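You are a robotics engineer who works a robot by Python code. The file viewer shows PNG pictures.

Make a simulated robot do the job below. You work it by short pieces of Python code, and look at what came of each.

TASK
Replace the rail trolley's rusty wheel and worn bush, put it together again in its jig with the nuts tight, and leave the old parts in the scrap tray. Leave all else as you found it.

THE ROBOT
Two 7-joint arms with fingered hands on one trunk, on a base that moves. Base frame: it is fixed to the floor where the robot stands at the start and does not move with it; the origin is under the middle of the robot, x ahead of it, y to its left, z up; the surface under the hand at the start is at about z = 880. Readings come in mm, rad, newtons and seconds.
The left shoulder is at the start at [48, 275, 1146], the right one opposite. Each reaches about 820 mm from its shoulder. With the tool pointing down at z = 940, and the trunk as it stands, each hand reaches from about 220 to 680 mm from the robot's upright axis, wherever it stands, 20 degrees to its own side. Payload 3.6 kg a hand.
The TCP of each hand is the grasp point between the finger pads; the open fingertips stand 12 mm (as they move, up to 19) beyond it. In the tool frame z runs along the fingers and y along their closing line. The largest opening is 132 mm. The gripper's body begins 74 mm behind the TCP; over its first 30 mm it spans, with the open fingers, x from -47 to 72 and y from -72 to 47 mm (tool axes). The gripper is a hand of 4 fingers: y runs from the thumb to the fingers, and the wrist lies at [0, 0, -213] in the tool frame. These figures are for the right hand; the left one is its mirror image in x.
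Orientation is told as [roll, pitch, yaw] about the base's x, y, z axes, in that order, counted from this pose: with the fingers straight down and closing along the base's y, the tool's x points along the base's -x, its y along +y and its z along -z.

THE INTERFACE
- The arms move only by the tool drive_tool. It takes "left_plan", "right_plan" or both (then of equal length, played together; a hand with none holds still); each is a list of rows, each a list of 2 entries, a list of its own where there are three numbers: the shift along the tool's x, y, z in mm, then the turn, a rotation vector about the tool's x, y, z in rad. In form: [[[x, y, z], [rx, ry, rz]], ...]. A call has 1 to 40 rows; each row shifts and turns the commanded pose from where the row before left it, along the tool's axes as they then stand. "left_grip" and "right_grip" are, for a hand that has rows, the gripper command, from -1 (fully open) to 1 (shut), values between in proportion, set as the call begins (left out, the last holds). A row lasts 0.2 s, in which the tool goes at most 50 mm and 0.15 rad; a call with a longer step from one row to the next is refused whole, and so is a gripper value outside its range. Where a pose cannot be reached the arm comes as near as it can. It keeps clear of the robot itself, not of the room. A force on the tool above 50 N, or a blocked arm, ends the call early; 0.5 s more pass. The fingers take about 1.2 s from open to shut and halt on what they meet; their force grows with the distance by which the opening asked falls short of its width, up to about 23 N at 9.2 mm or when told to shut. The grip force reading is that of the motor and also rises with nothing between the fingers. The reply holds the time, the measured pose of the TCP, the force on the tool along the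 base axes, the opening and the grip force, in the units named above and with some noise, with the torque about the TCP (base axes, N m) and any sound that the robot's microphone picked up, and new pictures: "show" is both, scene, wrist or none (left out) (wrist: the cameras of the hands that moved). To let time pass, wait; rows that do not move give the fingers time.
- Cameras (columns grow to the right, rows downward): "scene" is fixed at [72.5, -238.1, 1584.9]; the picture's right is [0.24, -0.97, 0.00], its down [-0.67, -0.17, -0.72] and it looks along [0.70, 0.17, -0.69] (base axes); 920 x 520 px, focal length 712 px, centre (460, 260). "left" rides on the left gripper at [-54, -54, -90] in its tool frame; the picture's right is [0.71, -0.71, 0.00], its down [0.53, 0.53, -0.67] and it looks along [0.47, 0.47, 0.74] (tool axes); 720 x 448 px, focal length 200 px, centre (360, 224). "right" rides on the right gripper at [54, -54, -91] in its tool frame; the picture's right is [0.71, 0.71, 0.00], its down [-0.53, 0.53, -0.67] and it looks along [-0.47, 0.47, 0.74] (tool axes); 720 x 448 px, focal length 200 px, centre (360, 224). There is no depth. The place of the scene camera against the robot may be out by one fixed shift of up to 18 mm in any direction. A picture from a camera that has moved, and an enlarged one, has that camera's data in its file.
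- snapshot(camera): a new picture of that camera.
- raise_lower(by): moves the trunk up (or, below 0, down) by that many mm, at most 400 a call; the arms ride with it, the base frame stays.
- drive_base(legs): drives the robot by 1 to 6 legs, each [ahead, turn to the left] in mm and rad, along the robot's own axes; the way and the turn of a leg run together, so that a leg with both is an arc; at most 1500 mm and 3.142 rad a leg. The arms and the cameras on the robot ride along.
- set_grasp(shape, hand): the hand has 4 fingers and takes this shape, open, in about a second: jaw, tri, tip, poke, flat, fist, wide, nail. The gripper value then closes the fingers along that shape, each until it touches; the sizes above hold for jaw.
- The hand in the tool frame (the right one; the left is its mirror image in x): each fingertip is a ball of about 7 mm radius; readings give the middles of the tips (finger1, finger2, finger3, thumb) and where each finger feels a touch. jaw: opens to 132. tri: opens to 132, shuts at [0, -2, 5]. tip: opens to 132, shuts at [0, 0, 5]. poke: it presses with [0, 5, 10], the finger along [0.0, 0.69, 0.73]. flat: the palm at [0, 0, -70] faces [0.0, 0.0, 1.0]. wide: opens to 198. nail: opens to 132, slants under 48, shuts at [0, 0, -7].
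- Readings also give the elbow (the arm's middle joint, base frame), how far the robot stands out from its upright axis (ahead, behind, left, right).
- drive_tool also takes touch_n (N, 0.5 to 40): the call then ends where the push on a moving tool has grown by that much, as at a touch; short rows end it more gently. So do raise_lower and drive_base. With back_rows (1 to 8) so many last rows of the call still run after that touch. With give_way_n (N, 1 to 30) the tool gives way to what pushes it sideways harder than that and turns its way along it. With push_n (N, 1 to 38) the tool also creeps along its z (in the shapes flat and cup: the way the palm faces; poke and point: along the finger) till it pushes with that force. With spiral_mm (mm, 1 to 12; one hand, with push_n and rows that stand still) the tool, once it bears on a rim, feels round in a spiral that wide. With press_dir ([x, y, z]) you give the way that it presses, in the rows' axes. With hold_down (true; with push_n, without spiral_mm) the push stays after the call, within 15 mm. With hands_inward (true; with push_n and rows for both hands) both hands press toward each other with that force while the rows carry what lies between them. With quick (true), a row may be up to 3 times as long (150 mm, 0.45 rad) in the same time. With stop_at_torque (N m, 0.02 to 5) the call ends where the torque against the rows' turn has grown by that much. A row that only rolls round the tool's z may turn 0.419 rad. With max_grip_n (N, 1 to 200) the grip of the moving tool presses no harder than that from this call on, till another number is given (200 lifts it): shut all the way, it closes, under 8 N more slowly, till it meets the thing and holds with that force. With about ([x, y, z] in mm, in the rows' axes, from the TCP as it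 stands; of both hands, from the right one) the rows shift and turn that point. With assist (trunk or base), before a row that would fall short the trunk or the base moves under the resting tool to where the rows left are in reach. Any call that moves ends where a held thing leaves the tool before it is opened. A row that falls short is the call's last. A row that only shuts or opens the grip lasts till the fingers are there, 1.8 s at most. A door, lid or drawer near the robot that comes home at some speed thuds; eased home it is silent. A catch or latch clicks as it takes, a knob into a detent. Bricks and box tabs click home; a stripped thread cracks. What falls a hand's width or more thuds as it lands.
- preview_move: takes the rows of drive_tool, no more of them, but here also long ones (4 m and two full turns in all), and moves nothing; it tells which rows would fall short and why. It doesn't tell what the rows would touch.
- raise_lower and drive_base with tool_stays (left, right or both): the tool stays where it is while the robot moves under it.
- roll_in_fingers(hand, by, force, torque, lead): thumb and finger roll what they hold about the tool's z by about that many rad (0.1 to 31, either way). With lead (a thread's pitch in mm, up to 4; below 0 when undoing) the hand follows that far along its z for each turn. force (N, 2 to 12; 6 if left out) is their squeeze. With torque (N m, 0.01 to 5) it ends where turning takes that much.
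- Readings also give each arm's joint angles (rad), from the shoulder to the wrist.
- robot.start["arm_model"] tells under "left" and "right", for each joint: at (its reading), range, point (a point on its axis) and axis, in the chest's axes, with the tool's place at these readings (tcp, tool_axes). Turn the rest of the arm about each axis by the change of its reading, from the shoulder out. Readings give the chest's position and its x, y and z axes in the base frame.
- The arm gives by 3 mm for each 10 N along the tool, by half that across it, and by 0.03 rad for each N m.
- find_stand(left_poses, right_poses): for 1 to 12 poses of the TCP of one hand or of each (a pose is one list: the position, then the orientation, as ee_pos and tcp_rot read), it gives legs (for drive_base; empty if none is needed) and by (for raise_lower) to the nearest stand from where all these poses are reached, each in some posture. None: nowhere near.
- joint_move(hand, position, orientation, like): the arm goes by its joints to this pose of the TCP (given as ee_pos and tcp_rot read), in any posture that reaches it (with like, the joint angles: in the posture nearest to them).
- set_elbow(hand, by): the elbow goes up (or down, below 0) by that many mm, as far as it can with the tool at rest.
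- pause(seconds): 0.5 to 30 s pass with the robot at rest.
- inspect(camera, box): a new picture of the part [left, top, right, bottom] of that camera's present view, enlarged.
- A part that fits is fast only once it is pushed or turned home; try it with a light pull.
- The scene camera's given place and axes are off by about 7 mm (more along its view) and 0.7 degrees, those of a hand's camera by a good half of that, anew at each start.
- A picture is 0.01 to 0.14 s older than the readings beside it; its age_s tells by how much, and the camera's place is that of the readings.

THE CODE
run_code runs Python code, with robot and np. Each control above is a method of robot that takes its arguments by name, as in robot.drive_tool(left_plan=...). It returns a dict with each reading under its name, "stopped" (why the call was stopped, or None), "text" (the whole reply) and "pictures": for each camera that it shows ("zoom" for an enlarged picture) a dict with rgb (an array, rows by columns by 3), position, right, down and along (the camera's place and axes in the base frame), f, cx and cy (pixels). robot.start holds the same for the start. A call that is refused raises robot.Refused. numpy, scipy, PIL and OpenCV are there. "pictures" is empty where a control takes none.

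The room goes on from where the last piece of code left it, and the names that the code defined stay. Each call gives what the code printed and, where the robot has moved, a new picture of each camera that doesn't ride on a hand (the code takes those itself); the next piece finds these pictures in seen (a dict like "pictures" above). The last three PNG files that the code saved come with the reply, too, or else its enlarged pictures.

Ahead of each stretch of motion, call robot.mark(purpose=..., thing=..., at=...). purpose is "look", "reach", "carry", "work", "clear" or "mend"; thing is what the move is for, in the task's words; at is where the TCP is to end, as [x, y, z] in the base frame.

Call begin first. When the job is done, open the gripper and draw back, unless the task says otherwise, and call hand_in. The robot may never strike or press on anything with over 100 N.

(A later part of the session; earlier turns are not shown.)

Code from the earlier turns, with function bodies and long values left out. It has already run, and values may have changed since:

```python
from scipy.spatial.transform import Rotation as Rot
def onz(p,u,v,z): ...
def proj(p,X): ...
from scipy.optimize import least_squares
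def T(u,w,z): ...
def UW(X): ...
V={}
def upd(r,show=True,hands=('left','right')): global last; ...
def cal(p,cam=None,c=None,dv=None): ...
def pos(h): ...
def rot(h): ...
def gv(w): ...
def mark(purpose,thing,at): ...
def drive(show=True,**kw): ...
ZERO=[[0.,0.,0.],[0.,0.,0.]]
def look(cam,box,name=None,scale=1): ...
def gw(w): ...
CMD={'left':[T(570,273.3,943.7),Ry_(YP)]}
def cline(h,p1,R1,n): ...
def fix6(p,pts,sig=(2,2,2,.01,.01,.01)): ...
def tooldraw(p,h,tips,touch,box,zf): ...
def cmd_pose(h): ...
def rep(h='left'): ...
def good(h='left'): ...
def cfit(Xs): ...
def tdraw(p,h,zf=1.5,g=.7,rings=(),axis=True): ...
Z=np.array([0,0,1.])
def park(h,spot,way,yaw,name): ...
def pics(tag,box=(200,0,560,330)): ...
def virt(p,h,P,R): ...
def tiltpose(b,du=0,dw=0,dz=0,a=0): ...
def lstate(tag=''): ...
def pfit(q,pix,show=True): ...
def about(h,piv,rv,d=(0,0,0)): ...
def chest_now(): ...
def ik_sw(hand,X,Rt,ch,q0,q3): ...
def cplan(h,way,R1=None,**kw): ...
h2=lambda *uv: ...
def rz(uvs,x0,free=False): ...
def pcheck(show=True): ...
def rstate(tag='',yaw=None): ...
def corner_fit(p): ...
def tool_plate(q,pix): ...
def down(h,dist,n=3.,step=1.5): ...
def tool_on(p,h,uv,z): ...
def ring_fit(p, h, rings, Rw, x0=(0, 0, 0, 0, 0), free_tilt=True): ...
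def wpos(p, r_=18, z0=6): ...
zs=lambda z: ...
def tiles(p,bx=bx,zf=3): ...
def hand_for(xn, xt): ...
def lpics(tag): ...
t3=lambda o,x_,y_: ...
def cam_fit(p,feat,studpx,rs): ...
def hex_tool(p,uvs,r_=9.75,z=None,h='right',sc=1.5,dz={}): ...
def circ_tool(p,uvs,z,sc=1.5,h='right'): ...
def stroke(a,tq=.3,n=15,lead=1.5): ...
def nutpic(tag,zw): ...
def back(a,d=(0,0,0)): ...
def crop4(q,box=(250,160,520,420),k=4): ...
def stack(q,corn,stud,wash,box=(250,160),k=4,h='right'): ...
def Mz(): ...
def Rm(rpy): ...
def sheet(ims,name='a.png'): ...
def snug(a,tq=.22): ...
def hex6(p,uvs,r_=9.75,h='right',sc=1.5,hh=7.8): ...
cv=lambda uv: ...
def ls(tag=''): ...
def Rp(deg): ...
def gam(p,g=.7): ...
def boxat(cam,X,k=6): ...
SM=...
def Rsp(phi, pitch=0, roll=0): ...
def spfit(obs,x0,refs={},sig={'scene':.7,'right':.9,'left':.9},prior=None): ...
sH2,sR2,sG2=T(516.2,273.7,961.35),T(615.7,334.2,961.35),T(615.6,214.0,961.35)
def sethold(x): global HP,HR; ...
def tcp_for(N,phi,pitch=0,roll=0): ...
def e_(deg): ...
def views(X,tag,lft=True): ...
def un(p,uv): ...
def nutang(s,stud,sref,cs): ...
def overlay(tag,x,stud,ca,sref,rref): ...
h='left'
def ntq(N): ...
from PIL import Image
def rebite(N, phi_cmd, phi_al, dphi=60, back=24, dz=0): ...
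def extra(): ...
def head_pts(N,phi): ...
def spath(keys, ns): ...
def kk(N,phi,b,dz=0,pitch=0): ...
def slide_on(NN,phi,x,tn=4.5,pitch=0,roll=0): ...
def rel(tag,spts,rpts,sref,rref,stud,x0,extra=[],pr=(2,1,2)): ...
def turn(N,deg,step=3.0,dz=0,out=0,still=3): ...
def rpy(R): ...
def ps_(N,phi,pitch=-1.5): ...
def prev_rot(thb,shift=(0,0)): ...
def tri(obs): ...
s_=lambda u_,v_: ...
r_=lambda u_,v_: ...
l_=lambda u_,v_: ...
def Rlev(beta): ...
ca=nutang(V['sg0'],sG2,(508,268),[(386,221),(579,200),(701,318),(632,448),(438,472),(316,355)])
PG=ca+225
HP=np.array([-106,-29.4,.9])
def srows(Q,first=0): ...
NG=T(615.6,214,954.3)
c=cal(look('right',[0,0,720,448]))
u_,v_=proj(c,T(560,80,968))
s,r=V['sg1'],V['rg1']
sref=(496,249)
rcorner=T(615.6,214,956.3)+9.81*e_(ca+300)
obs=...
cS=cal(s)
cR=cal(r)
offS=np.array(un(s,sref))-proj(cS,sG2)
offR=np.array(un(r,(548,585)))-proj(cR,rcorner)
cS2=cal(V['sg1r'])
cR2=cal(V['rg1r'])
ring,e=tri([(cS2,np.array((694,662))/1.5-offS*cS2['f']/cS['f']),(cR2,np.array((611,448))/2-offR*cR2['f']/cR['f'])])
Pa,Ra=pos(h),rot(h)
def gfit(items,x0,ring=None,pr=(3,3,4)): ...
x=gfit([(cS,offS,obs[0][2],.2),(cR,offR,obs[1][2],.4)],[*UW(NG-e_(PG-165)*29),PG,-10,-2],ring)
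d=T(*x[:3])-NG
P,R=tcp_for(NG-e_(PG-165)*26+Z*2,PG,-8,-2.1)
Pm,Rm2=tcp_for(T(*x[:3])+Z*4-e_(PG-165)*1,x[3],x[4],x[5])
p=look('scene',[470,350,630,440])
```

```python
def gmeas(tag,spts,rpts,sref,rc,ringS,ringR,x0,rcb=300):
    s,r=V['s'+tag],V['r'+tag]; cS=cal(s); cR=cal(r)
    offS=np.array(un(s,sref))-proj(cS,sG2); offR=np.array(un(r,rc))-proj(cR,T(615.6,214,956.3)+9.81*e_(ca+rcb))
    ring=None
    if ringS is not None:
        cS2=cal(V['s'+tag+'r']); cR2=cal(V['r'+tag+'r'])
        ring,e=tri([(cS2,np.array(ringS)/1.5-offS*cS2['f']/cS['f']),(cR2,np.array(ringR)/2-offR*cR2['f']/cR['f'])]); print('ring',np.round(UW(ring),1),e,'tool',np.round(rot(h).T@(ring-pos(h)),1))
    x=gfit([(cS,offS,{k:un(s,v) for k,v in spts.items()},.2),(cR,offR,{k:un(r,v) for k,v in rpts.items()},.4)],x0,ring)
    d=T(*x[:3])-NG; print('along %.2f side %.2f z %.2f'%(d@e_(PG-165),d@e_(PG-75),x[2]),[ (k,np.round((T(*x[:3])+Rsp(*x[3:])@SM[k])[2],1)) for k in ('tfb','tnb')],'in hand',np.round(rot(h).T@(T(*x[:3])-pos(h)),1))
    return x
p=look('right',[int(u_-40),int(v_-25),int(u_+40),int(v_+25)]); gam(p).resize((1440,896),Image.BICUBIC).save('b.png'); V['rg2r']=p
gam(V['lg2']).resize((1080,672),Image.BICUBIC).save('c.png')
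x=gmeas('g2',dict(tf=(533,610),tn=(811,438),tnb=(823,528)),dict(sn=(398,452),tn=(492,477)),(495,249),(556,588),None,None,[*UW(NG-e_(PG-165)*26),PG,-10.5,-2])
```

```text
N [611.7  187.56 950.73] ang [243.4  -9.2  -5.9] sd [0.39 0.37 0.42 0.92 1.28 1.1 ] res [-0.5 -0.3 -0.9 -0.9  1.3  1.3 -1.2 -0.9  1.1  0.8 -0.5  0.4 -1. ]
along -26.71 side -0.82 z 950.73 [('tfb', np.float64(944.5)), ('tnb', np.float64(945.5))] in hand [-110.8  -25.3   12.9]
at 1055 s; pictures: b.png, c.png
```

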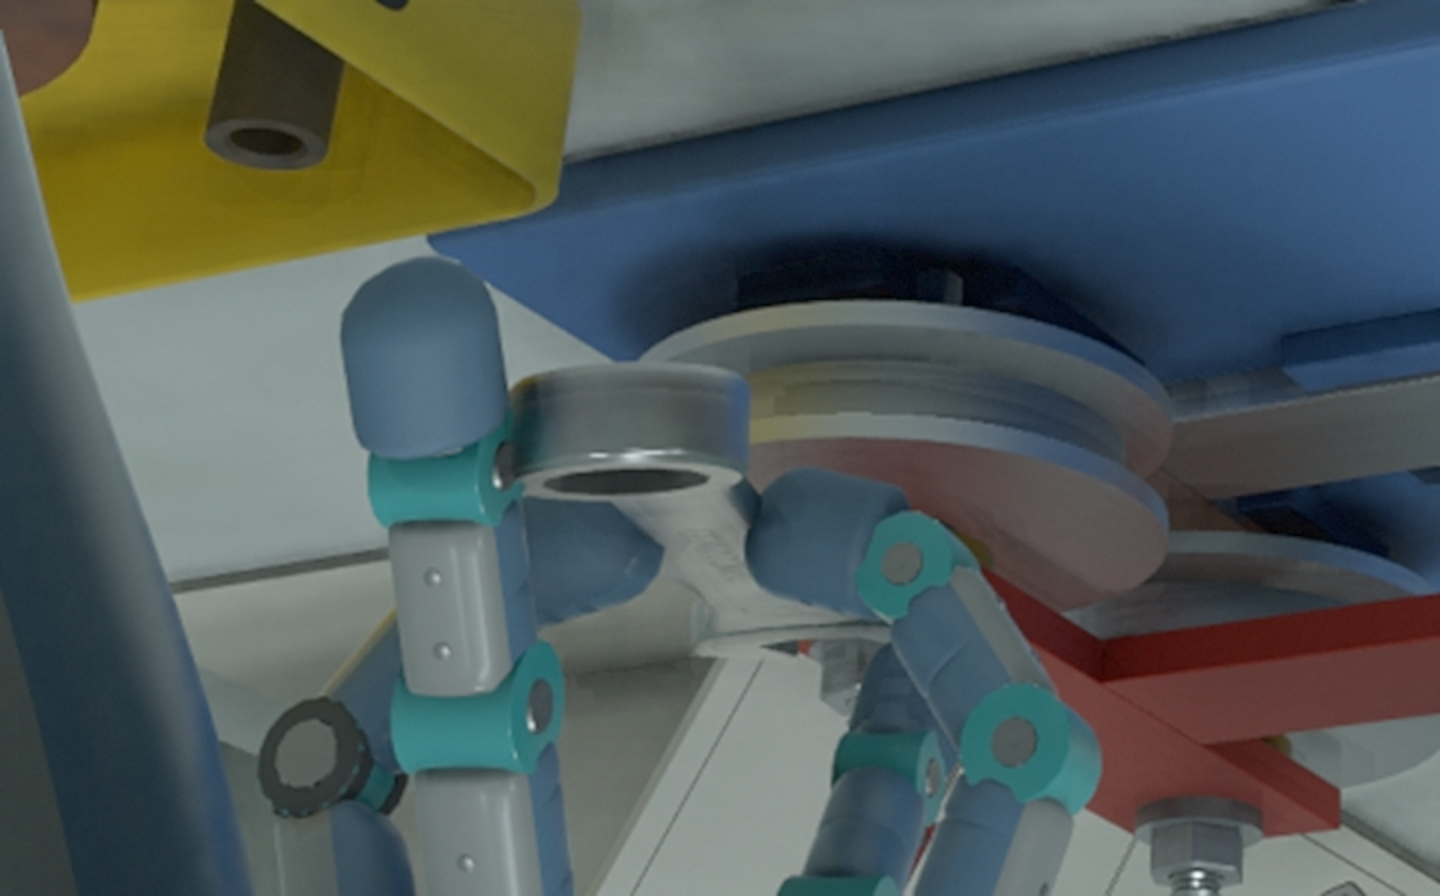

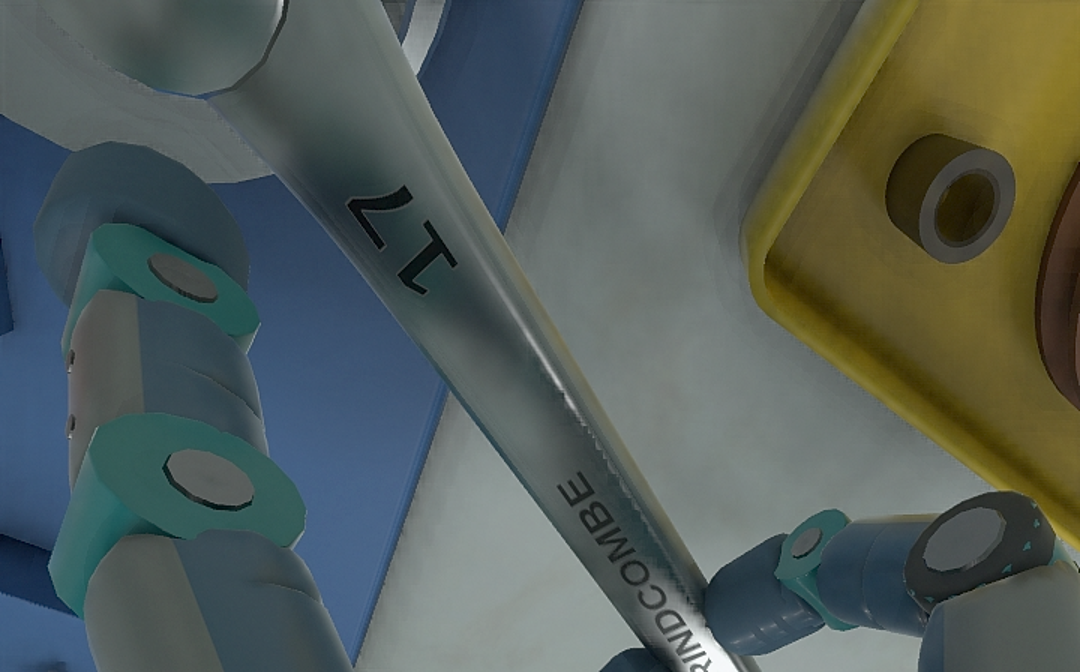

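```python
x=gmeas('g2',dict(tf=(533,610),tn=(811,438),tnb=(823,528)),dict(sn=(398,452),tn=(492,477)),(495,249),(556,588),(676,647),(627,481),[*UW(NG-e_(PG-165)*26),PG,-11.5,-4])
sethold(x)
P,R=tcp_for(NG-e_(PG-165)*26.5+Z*3,PG,-8,-2.5); print(np.round(UW(P),1))
mark('work',"spanner onto the nut of the other wheel",P)
drive(False,left_plan=cline(h,P,R,4)+[ZERO]*2); ls('line'); print(extra())
def gviews(tag,X):
    views(X,tag)
    p=look('scene',[470,350,630,440]); V['s'+tag+'r']=p; a=gam(p).resize((1380,780),Image.BICUBIC)
    p=look('right',[int(u_-40),int(v_-25),int(u_+40),int(v_+25)]); b=gam(p).resize((1440,896),Image.BICUBIC); V['r'+tag+'r']=p
    o=Image.new('RGB',(1440,1376)); o.paste(a,(0,0)); o.paste(b.crop((0,200,1440,796)),(0,780)); o.save('c.png')
gviews('g3',NG-e_(PG-165)*12)
```

```text
ring [534.4  25.1 991.9] [array([ 0.6, -0.3]), array([ 0.5, -0.1])] tool [ 66.6  17.4 -15. ]
N [611.83 187.4  951.2 ] ang [244.5 -10.8  -5.3] sd [0.3  0.28 0.37 0.29 0.31 0.91] res [ 0.1 -0.3 -1.2 -0.9  1.   1.9 -2.   0.4  1.3  0.8  1.2  1.2 -0.7 -0.1  0.2 -0.3]
along -26.85 side -0.98 z 951.20 [('tfb', np.float64(944.8)), ('tnb', np.float64(945.5))] in hand [-110.7  -25.4   12.5]
[563.3  85.9 971.3]
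line t 1056.2 uwz [563.8  85.1 971. ] cmd [563.3  85.9 971.3] beta 78.0 tilt [ 0.013  0.068 -0.   ] F [ 0.3 -0.2 -1.4] M [-0.04  0.   -0.02] w 11.4 gf 5.1 j7 1.127 elbow [ 484.  355. 1169.] 
     [[-84.6, 0.2, 0.1], [0.3, 12.3, -7.4], [85.6, 0.5, -0.7], [0.2, -13.4, -7.8]] [None, [0.9, 8.9, -1.8], [70.6, 7.7, -16.8], [-2.3, -9.3, -4.1]]
['stops so far: 1, the hardest at 72 N']
at 1056 s; pictures: scene, a.png, b.png, c.png
```

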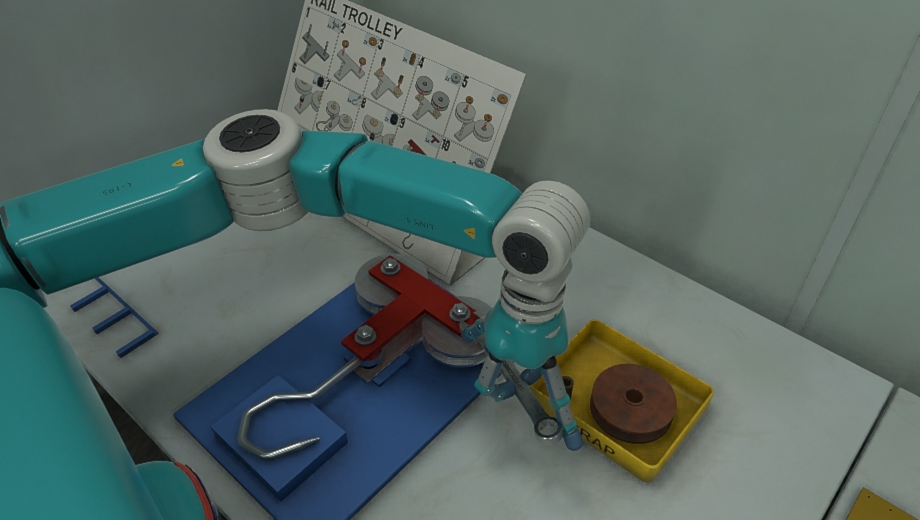

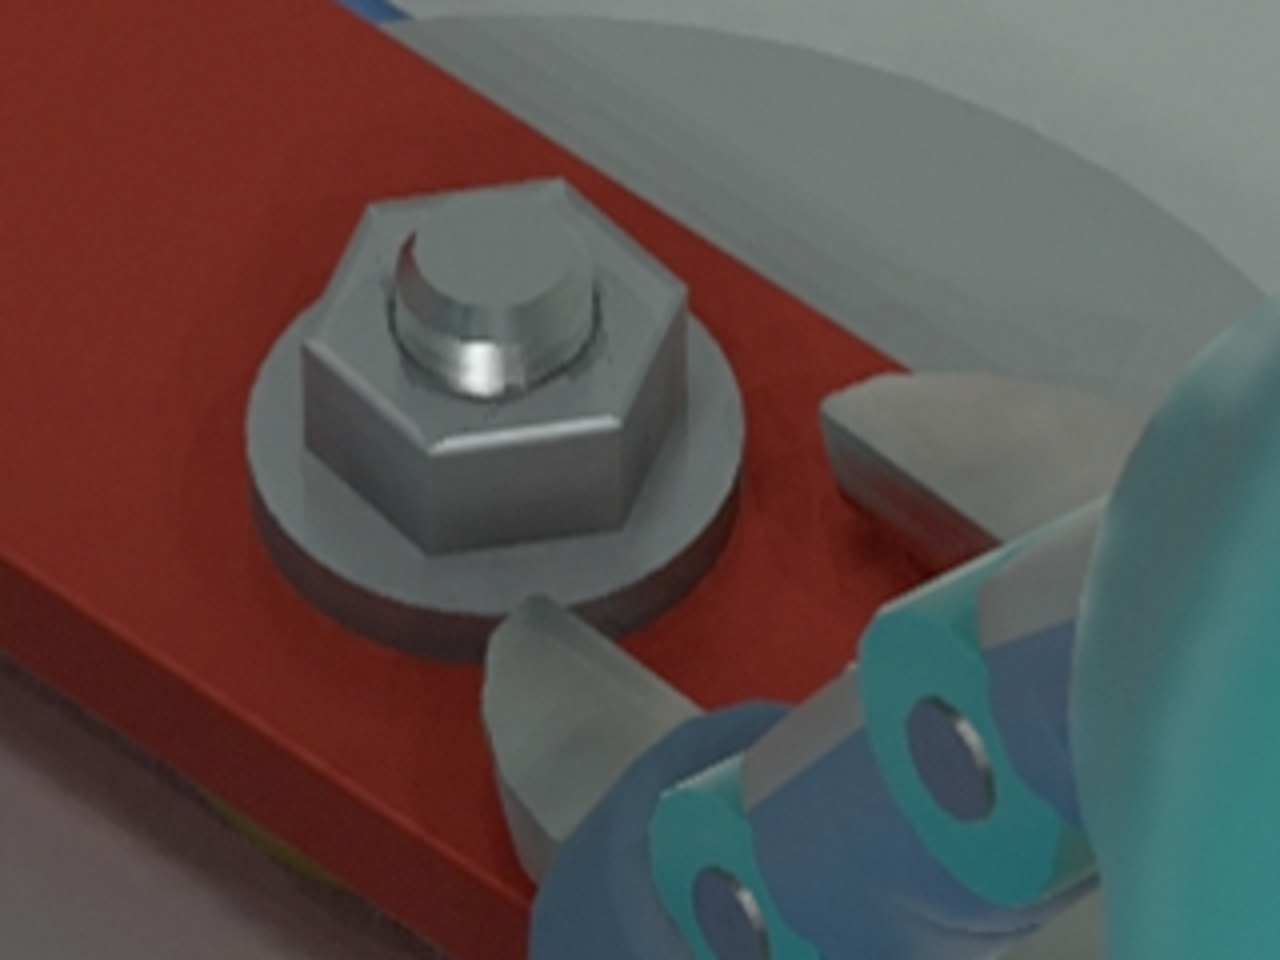

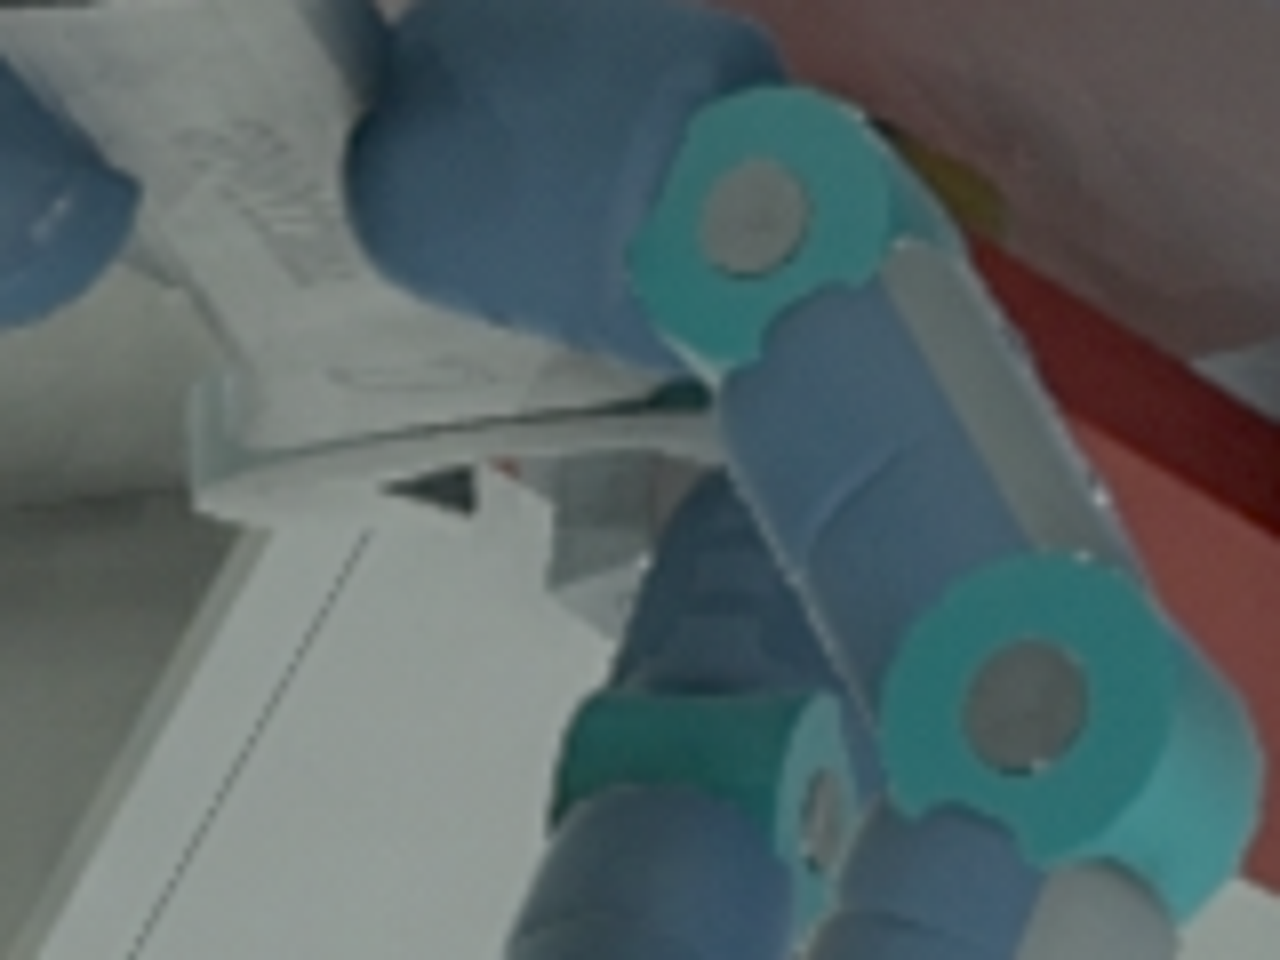

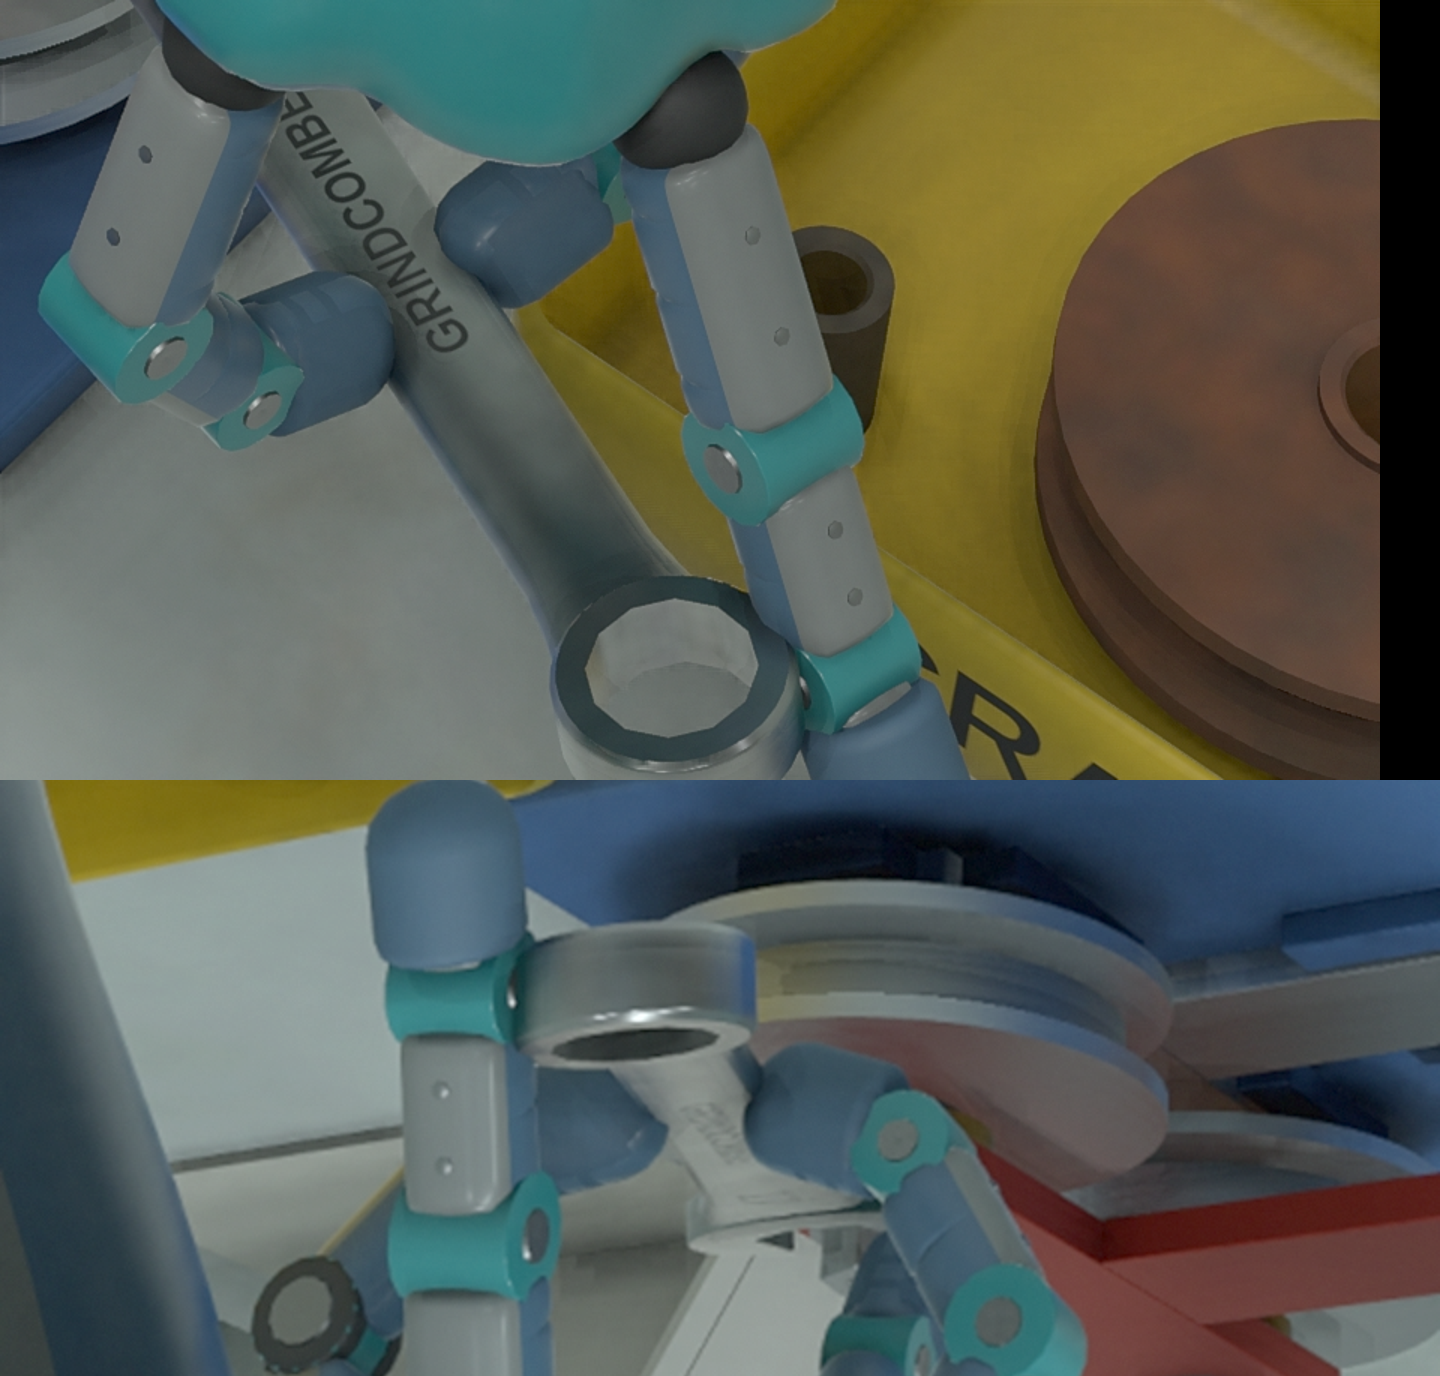

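```python
x=gmeas('g3',dict(tf=(545,596),tn=(823,410),tnb=(838,490)),dict(sn=(380,489),tn=(474,516)),(495,248),(549,588),(672,668),(636,1044-780+200),[*UW(NG-e_(PG-165)*26),PG,-9.5,-6])
```

```text
ring [532.8  24.2 990.4] [array([ 1. , -0.5]), array([ 0.8, -0.2])] tool [ 66.1  19.  -18.1]
N [612.08 186.75 953.12] ang [244.1  -9.6  -8.9] sd [0.3  0.28 0.37 0.29 0.31 0.93] res [ 0.2 -0.5 -1.6 -1.5  1.5  2.7 -1.6  0.6  1.4  0.7  1.4  1.2 -0.9 -0.2 -0.  -0.7]
along -27.45 side -1.34 z 953.12 [('tfb', np.float64(946.2)), ('tnb', np.float64(948.0))] in hand [-109.5  -27.2   15.9]
at 1056 s; pictures: none, as the robot has not moved
```

```python
sethold(x)
PHD=283; BD=PHD-166
Nn=T(470,156,0); Rl=Rlev(BD); PD=Nn-(Rl@HP)*[1,1,0]; PD[2]=887
print(np.round(UW(PD),1),'head z at TCP 915:',915+(Rl@HP)[2])
mark('mend',"lay the spanner's head on the jig base to grip it deeper",PD)
rows=cplan(h,[T(540,66,972),T(503,52,955),PD+Z*31],Rl,n=14,rspan=(0.05,.85))
P0_,Ra_=pos(h),rot(h); Pq,Rq=P0_,Ra_
for r_ in rows:
    Pq=Pq+Rq@np.array(r_[0]); Rq=Rq@Rot.from_rotvec(r_[1]).as_matrix(); Nq=UW(Pq+Rq@HP); print(np.round(Nq),round(np.hypot(Nq[0]-615.6,Nq[1]-214)-48-22),end=' | ')
print(robot.preview_move(left_plan=rows)['text'].split('\n')[0])
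```

```text
[494.   46.2 887. ] head z at TCP 915: 899.2158408499187
[612. 185. 953.] -41 | [606. 183. 953.] -38 | [595. 181. 954.] -31 | [580. 177. 954.] -19 | [562. 175. 952.] -4 | [545. 172. 950.] 12 | [527. 170. 946.] 29 | [510. 167. 941.] 46 | [494. 163. 933.] 61 | [482. 160. 924.] 74 | [475. 158. 915.] 81 | [472. 157. 908.] 84 | [471. 156. 903.] 85 | [471. 156. 902.] 86 | every row is in reach
at 1056 s; pictures: scene
```

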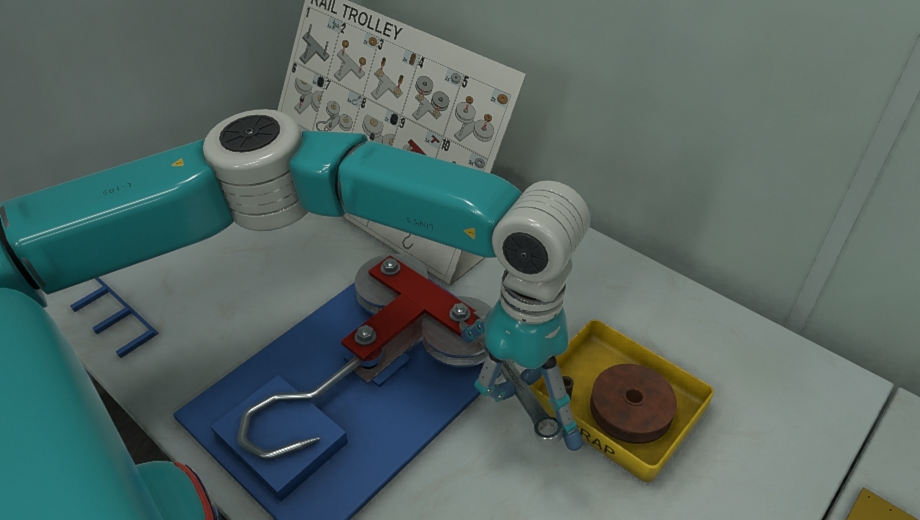

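```python
drive(False,left_plan=rows); ls('over'); print(extra())
if not last['stopped']:
    drive(False,left_plan=cline(h,PD,Rl,9),touch_n=4.5); ls('down')
    if last['stopped']: CMD[h][0]=(cmd_pose(h)[0]+pos(h))/2
l=look('left',[130,0,490,224]); V['lj1']=l; gam(l).resize((1080,672),Image.BICUBIC).save('c.png')
c=cal(look('right',[0,0,720,448])); u_,v_=proj(c,T(488,65,888)); print(u_,v_)
p=look('right',[int(u_-60),int(v_-37),int(u_+60),int(v_+38)]); gam(p).resize((1440,896),Image.BICUBIC).save('b.png'); V['rj1']=p
p=look('scene',[360,380,560,493]); V['sj1']=p; gam(p).resize((1380,780),Image.BICUBIC).save('a.png')
```

```text
over t 1059.3 uwz [494.2  45.7 918.4] cmd [494.   46.2 918. ] beta 116.5 tilt [-0.001  0.    -0.   ] F [-0.1  0.2  0. ] M [ 0.04  0.02 -0.04] w 10.7 gf 15.3 j7 2.066 elbow [ 474.  336. 1153.] 
     [[-74.6, -0.5, 3.7], [0.1, 12.0, -5.4], [77.5, -0.1, 2.7], [-0.1, -11.1, -7.8]] [None, [0.4, 9.2, -2.1], [69.6, 6.4, -15.3], [-1.5, -7.6, -5.9]]
['stops so far: 1, the hardest at 72 N']
down t 1061.6 uwz [494.5  46.3 887.9] cmd [494.   46.2 887. ] beta 116.5 tilt [-0.002 -0.002  0.   ] F [-1.1  0.4  1.5] M [ 0.05 -0.03  0.05] w 11.7 gf 8.7 j7 2.061 elbow [ 472.  332. 1137.] 
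     [[-87.8, 0.5, -3.4], [-0.3, 10.9, -8.3], [88.1, -0.8, -0.9], [-0.6, -12.7, -6.3]] [[-85.2, -6.3, -8.2], [1.6, 7.0, -3.6], None, [-1.3, -10.3, -2.3]]
348.07695699747507 246.45484013074534
at 1062 s; pictures: scene, c.png, b.png, a.png
```

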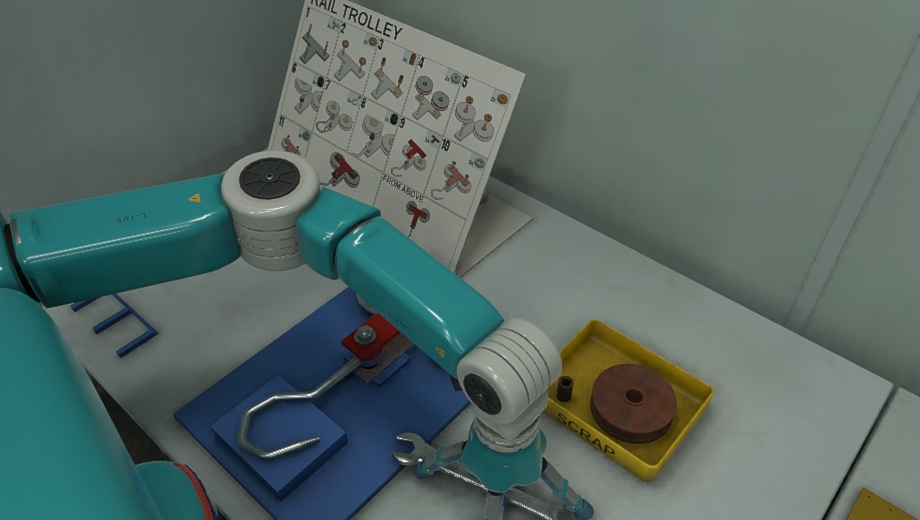

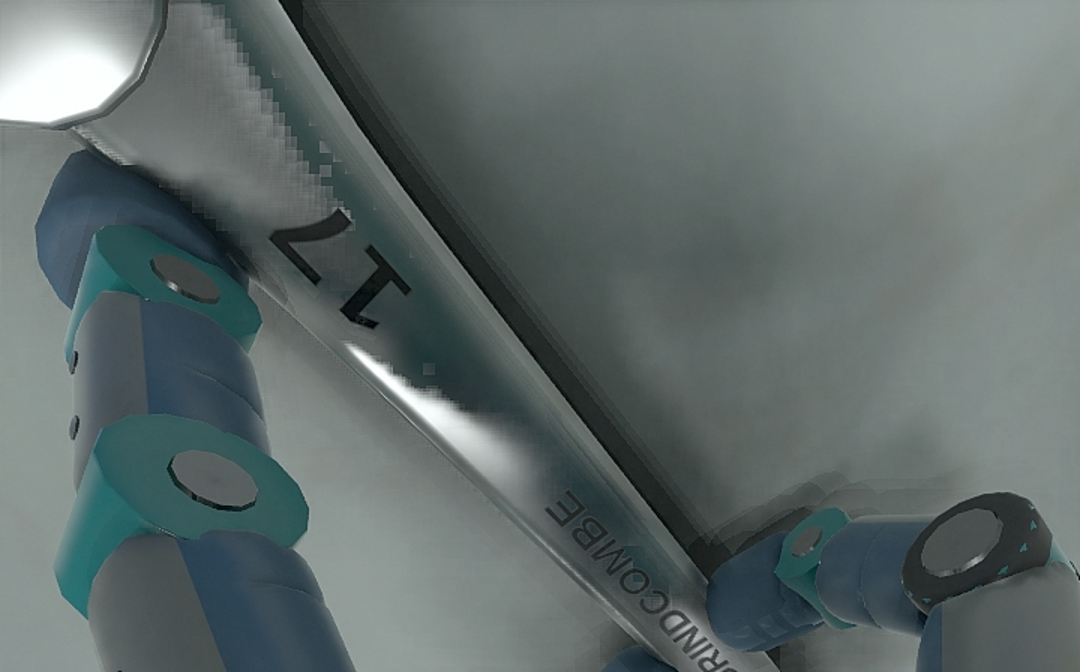

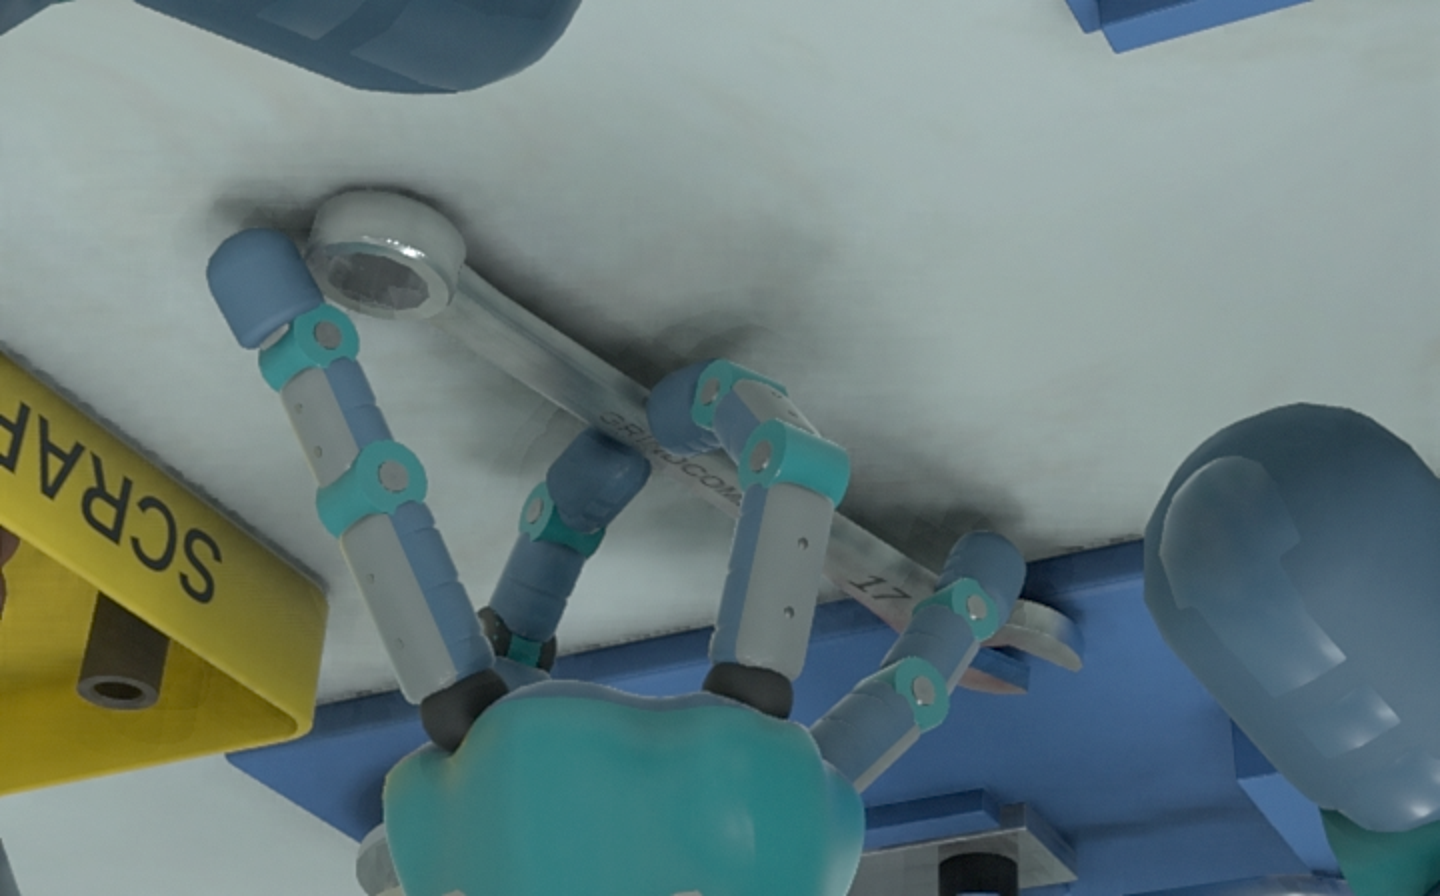

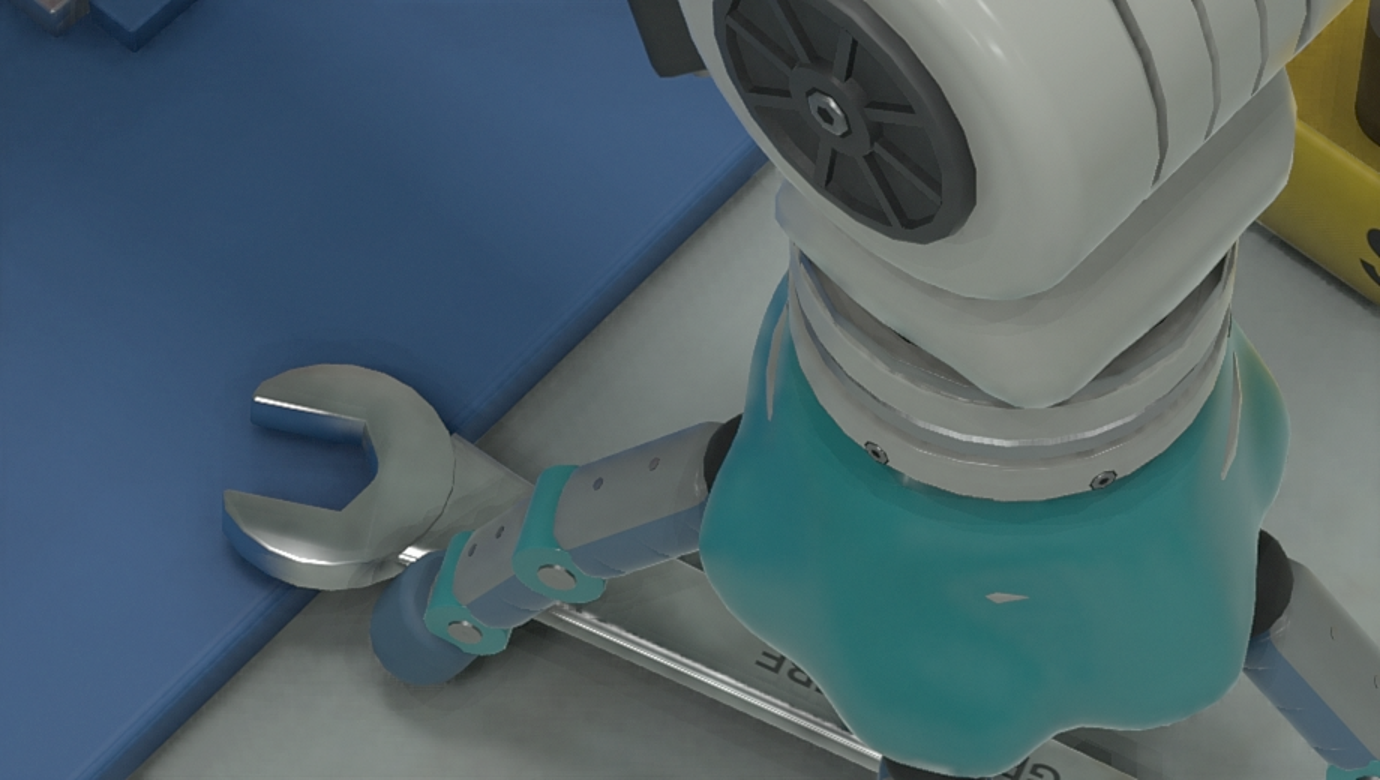

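```python
cS=cal(V['sj1']); cR=cal(V['rj1'])
P4={k:onz(cS,u/1.5,v/1.5,898.3) for k,(u,v) in dict(tf=(225,492),tn=(256,398),sf=(341,511),sn=(365,421)).items()}
ringX=onz(cR,383/2,278/2,892.7)
Nest=np.mean([P4[k]-Rsp(288)@SM[k] for k in P4],0); dv=UW(ringX-Nest); print('N',np.round(UW(Nest),1),'ring',np.round(UW(ringX),1),'phi %.1f len %.1f'%(np.degrees(np.arctan2(dv[1],dv[0]))%360,np.hypot(*dv[:2])))
print('tool N',np.round(rot(h).T@(Nest-pos(h)),1),'ring',np.round(rot(h).T@(ringX-pos(h)),1))
mark('mend',"grip the spanner anew",PD-Z*5)
drive(False,left_plan=[ZERO]+cline(h,CMD[h][0],Rlev(BD+3.5),2),left_grip=gv(29)); ls('open')
l=look('left',[130,0,490,224]); V['lj2']=l; gam(l).resize((1080,672),Image.BICUBIC).save('c.png')
p=look('right',[int(u_-60),int(v_-37),int(u_+60),int(v_+38)]); gam(p).resize((1440,896),Image.BICUBIC).save('b.png'); V['rj2']=p
p=look('scene',[360,380,560,493]); V['sj2']=p; gam(p).resize((1380,780),Image.BICUBIC).save('a.png')
```

```text
N [462.9 157.1 895. ] ring [513.2 -21.7 892.7] phi 285.7 len 185.8
tool N [-113.3  -21.2   -7.4] ring [69.2 13.5 -4.6]
open t 1063.5 uwz [493.9  46.9 887.4] cmd [494.   46.2 887. ] beta 120.2 tilt [-0.003  0.003 -0.   ] F [-0.2 -0.7  0.6] M [-0.04 -0.02  0.02] w 29.2 gf 0.0 j7 2.124 elbow [ 472.  335. 1136.] 
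     [[-95.9, -0.2, -10.8], [-0.1, 21.2, -6.3], [96.0, 0.5, -9.4], [0.0, -22.0, -7.1]] None
at 1064 s; pictures: scene, c.png, b.png, a.png
```

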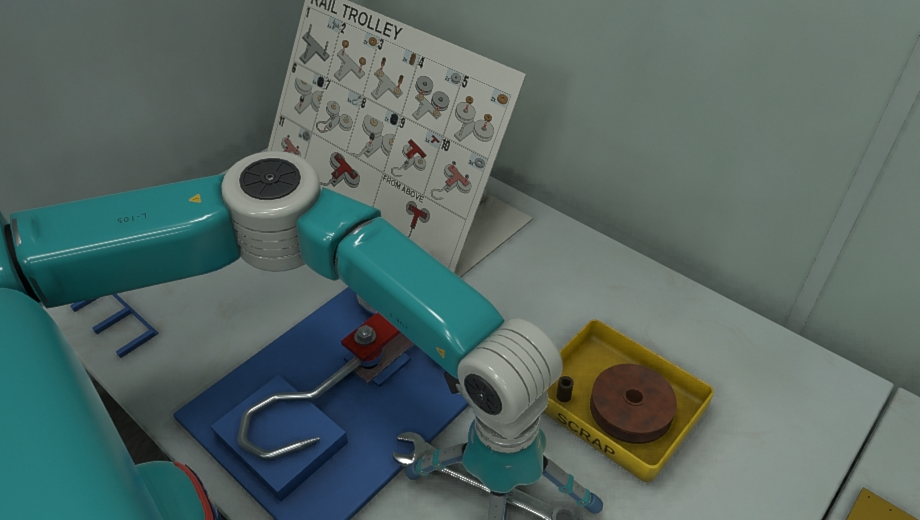

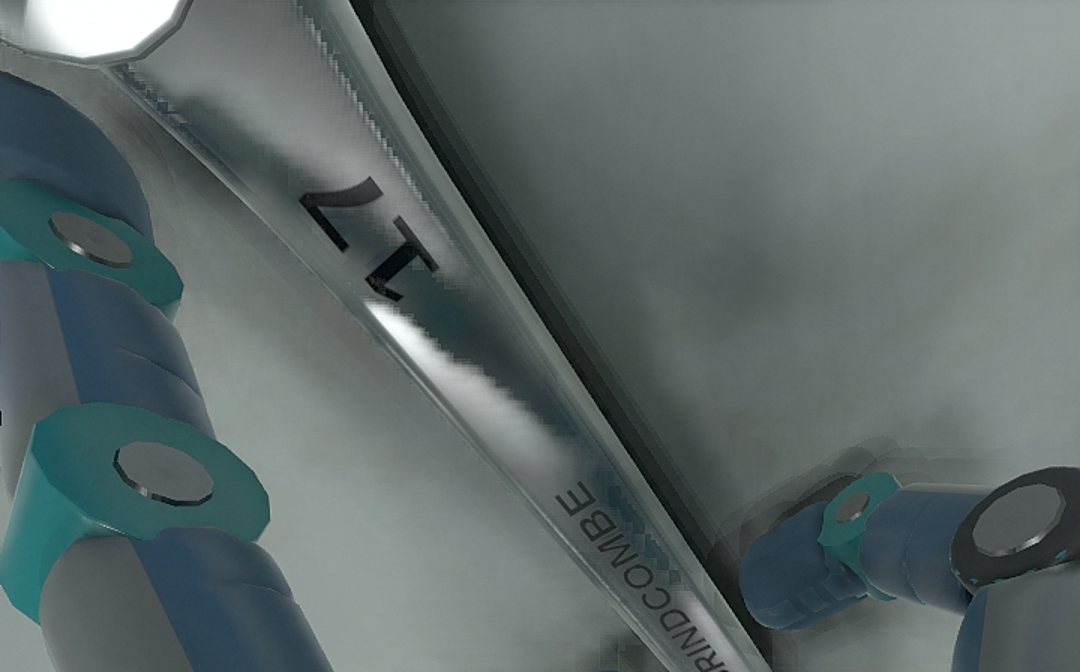

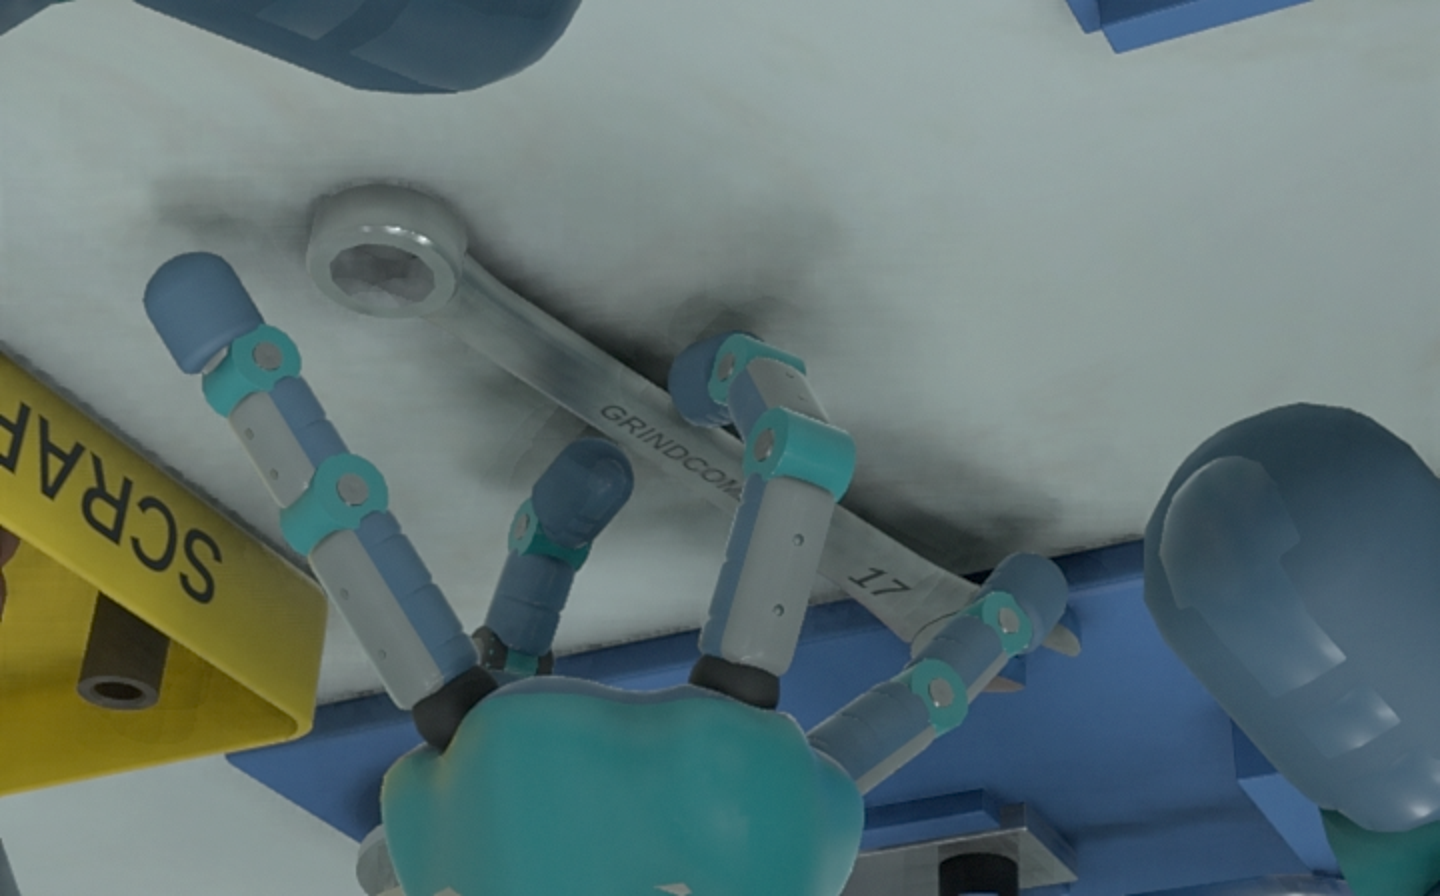

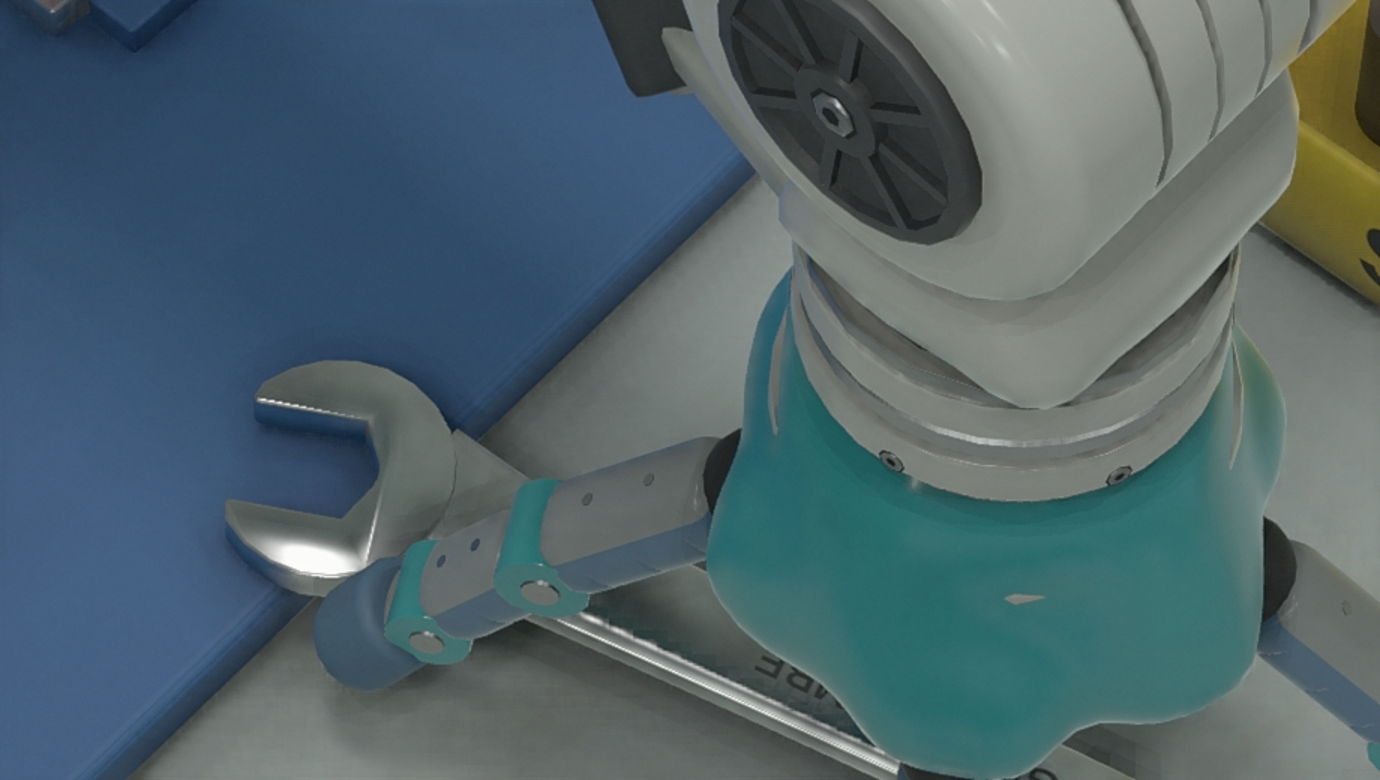

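```python
P=CMD[h][0]+e_(105.7)*7.0; P[2]=880.8
mark('mend',"grip the spanner anew",P)
drive(False,left_plan=cline(h,P,CMD[h][1],3)); ls('low')
if abs(pos(h)[2]-881.9)<1.0:
    drive(False,left_plan=[ZERO]*2,left_grip=1,max_grip_n=10); ls('shut')
l=look('left',[130,0,490,224]); V['lj3']=l; gam(l).resize((1080,672),Image.BICUBIC).save('c.png')
p=look('right',[int(u_-60),int(v_-37),int(u_+60),int(v_+38)]); gam(p).resize((1440,896),Image.BICUBIC).save('b.png'); V['rj3']=p
```

```text
low t 1064.6 uwz [493.4  52.6 880.7] cmd [492.1  53.  880.8] beta 120.2 tilt [-0.002  0.001 -0.   ] F [ 0.4 -0.5 -0.7] M [ 0.   -0.01  0.01] w 29.2 gf 0.0 j7 2.143 elbow [ 478.  342. 1133.] 
     [[-95.9, -0.2, -10.8], [-0.1, 21.2, -6.3], [96.0, 0.5, -9.4], [0.0, -22.0, -7.1]] None
at 1065 s; pictures: scene, c.png, b.png
```

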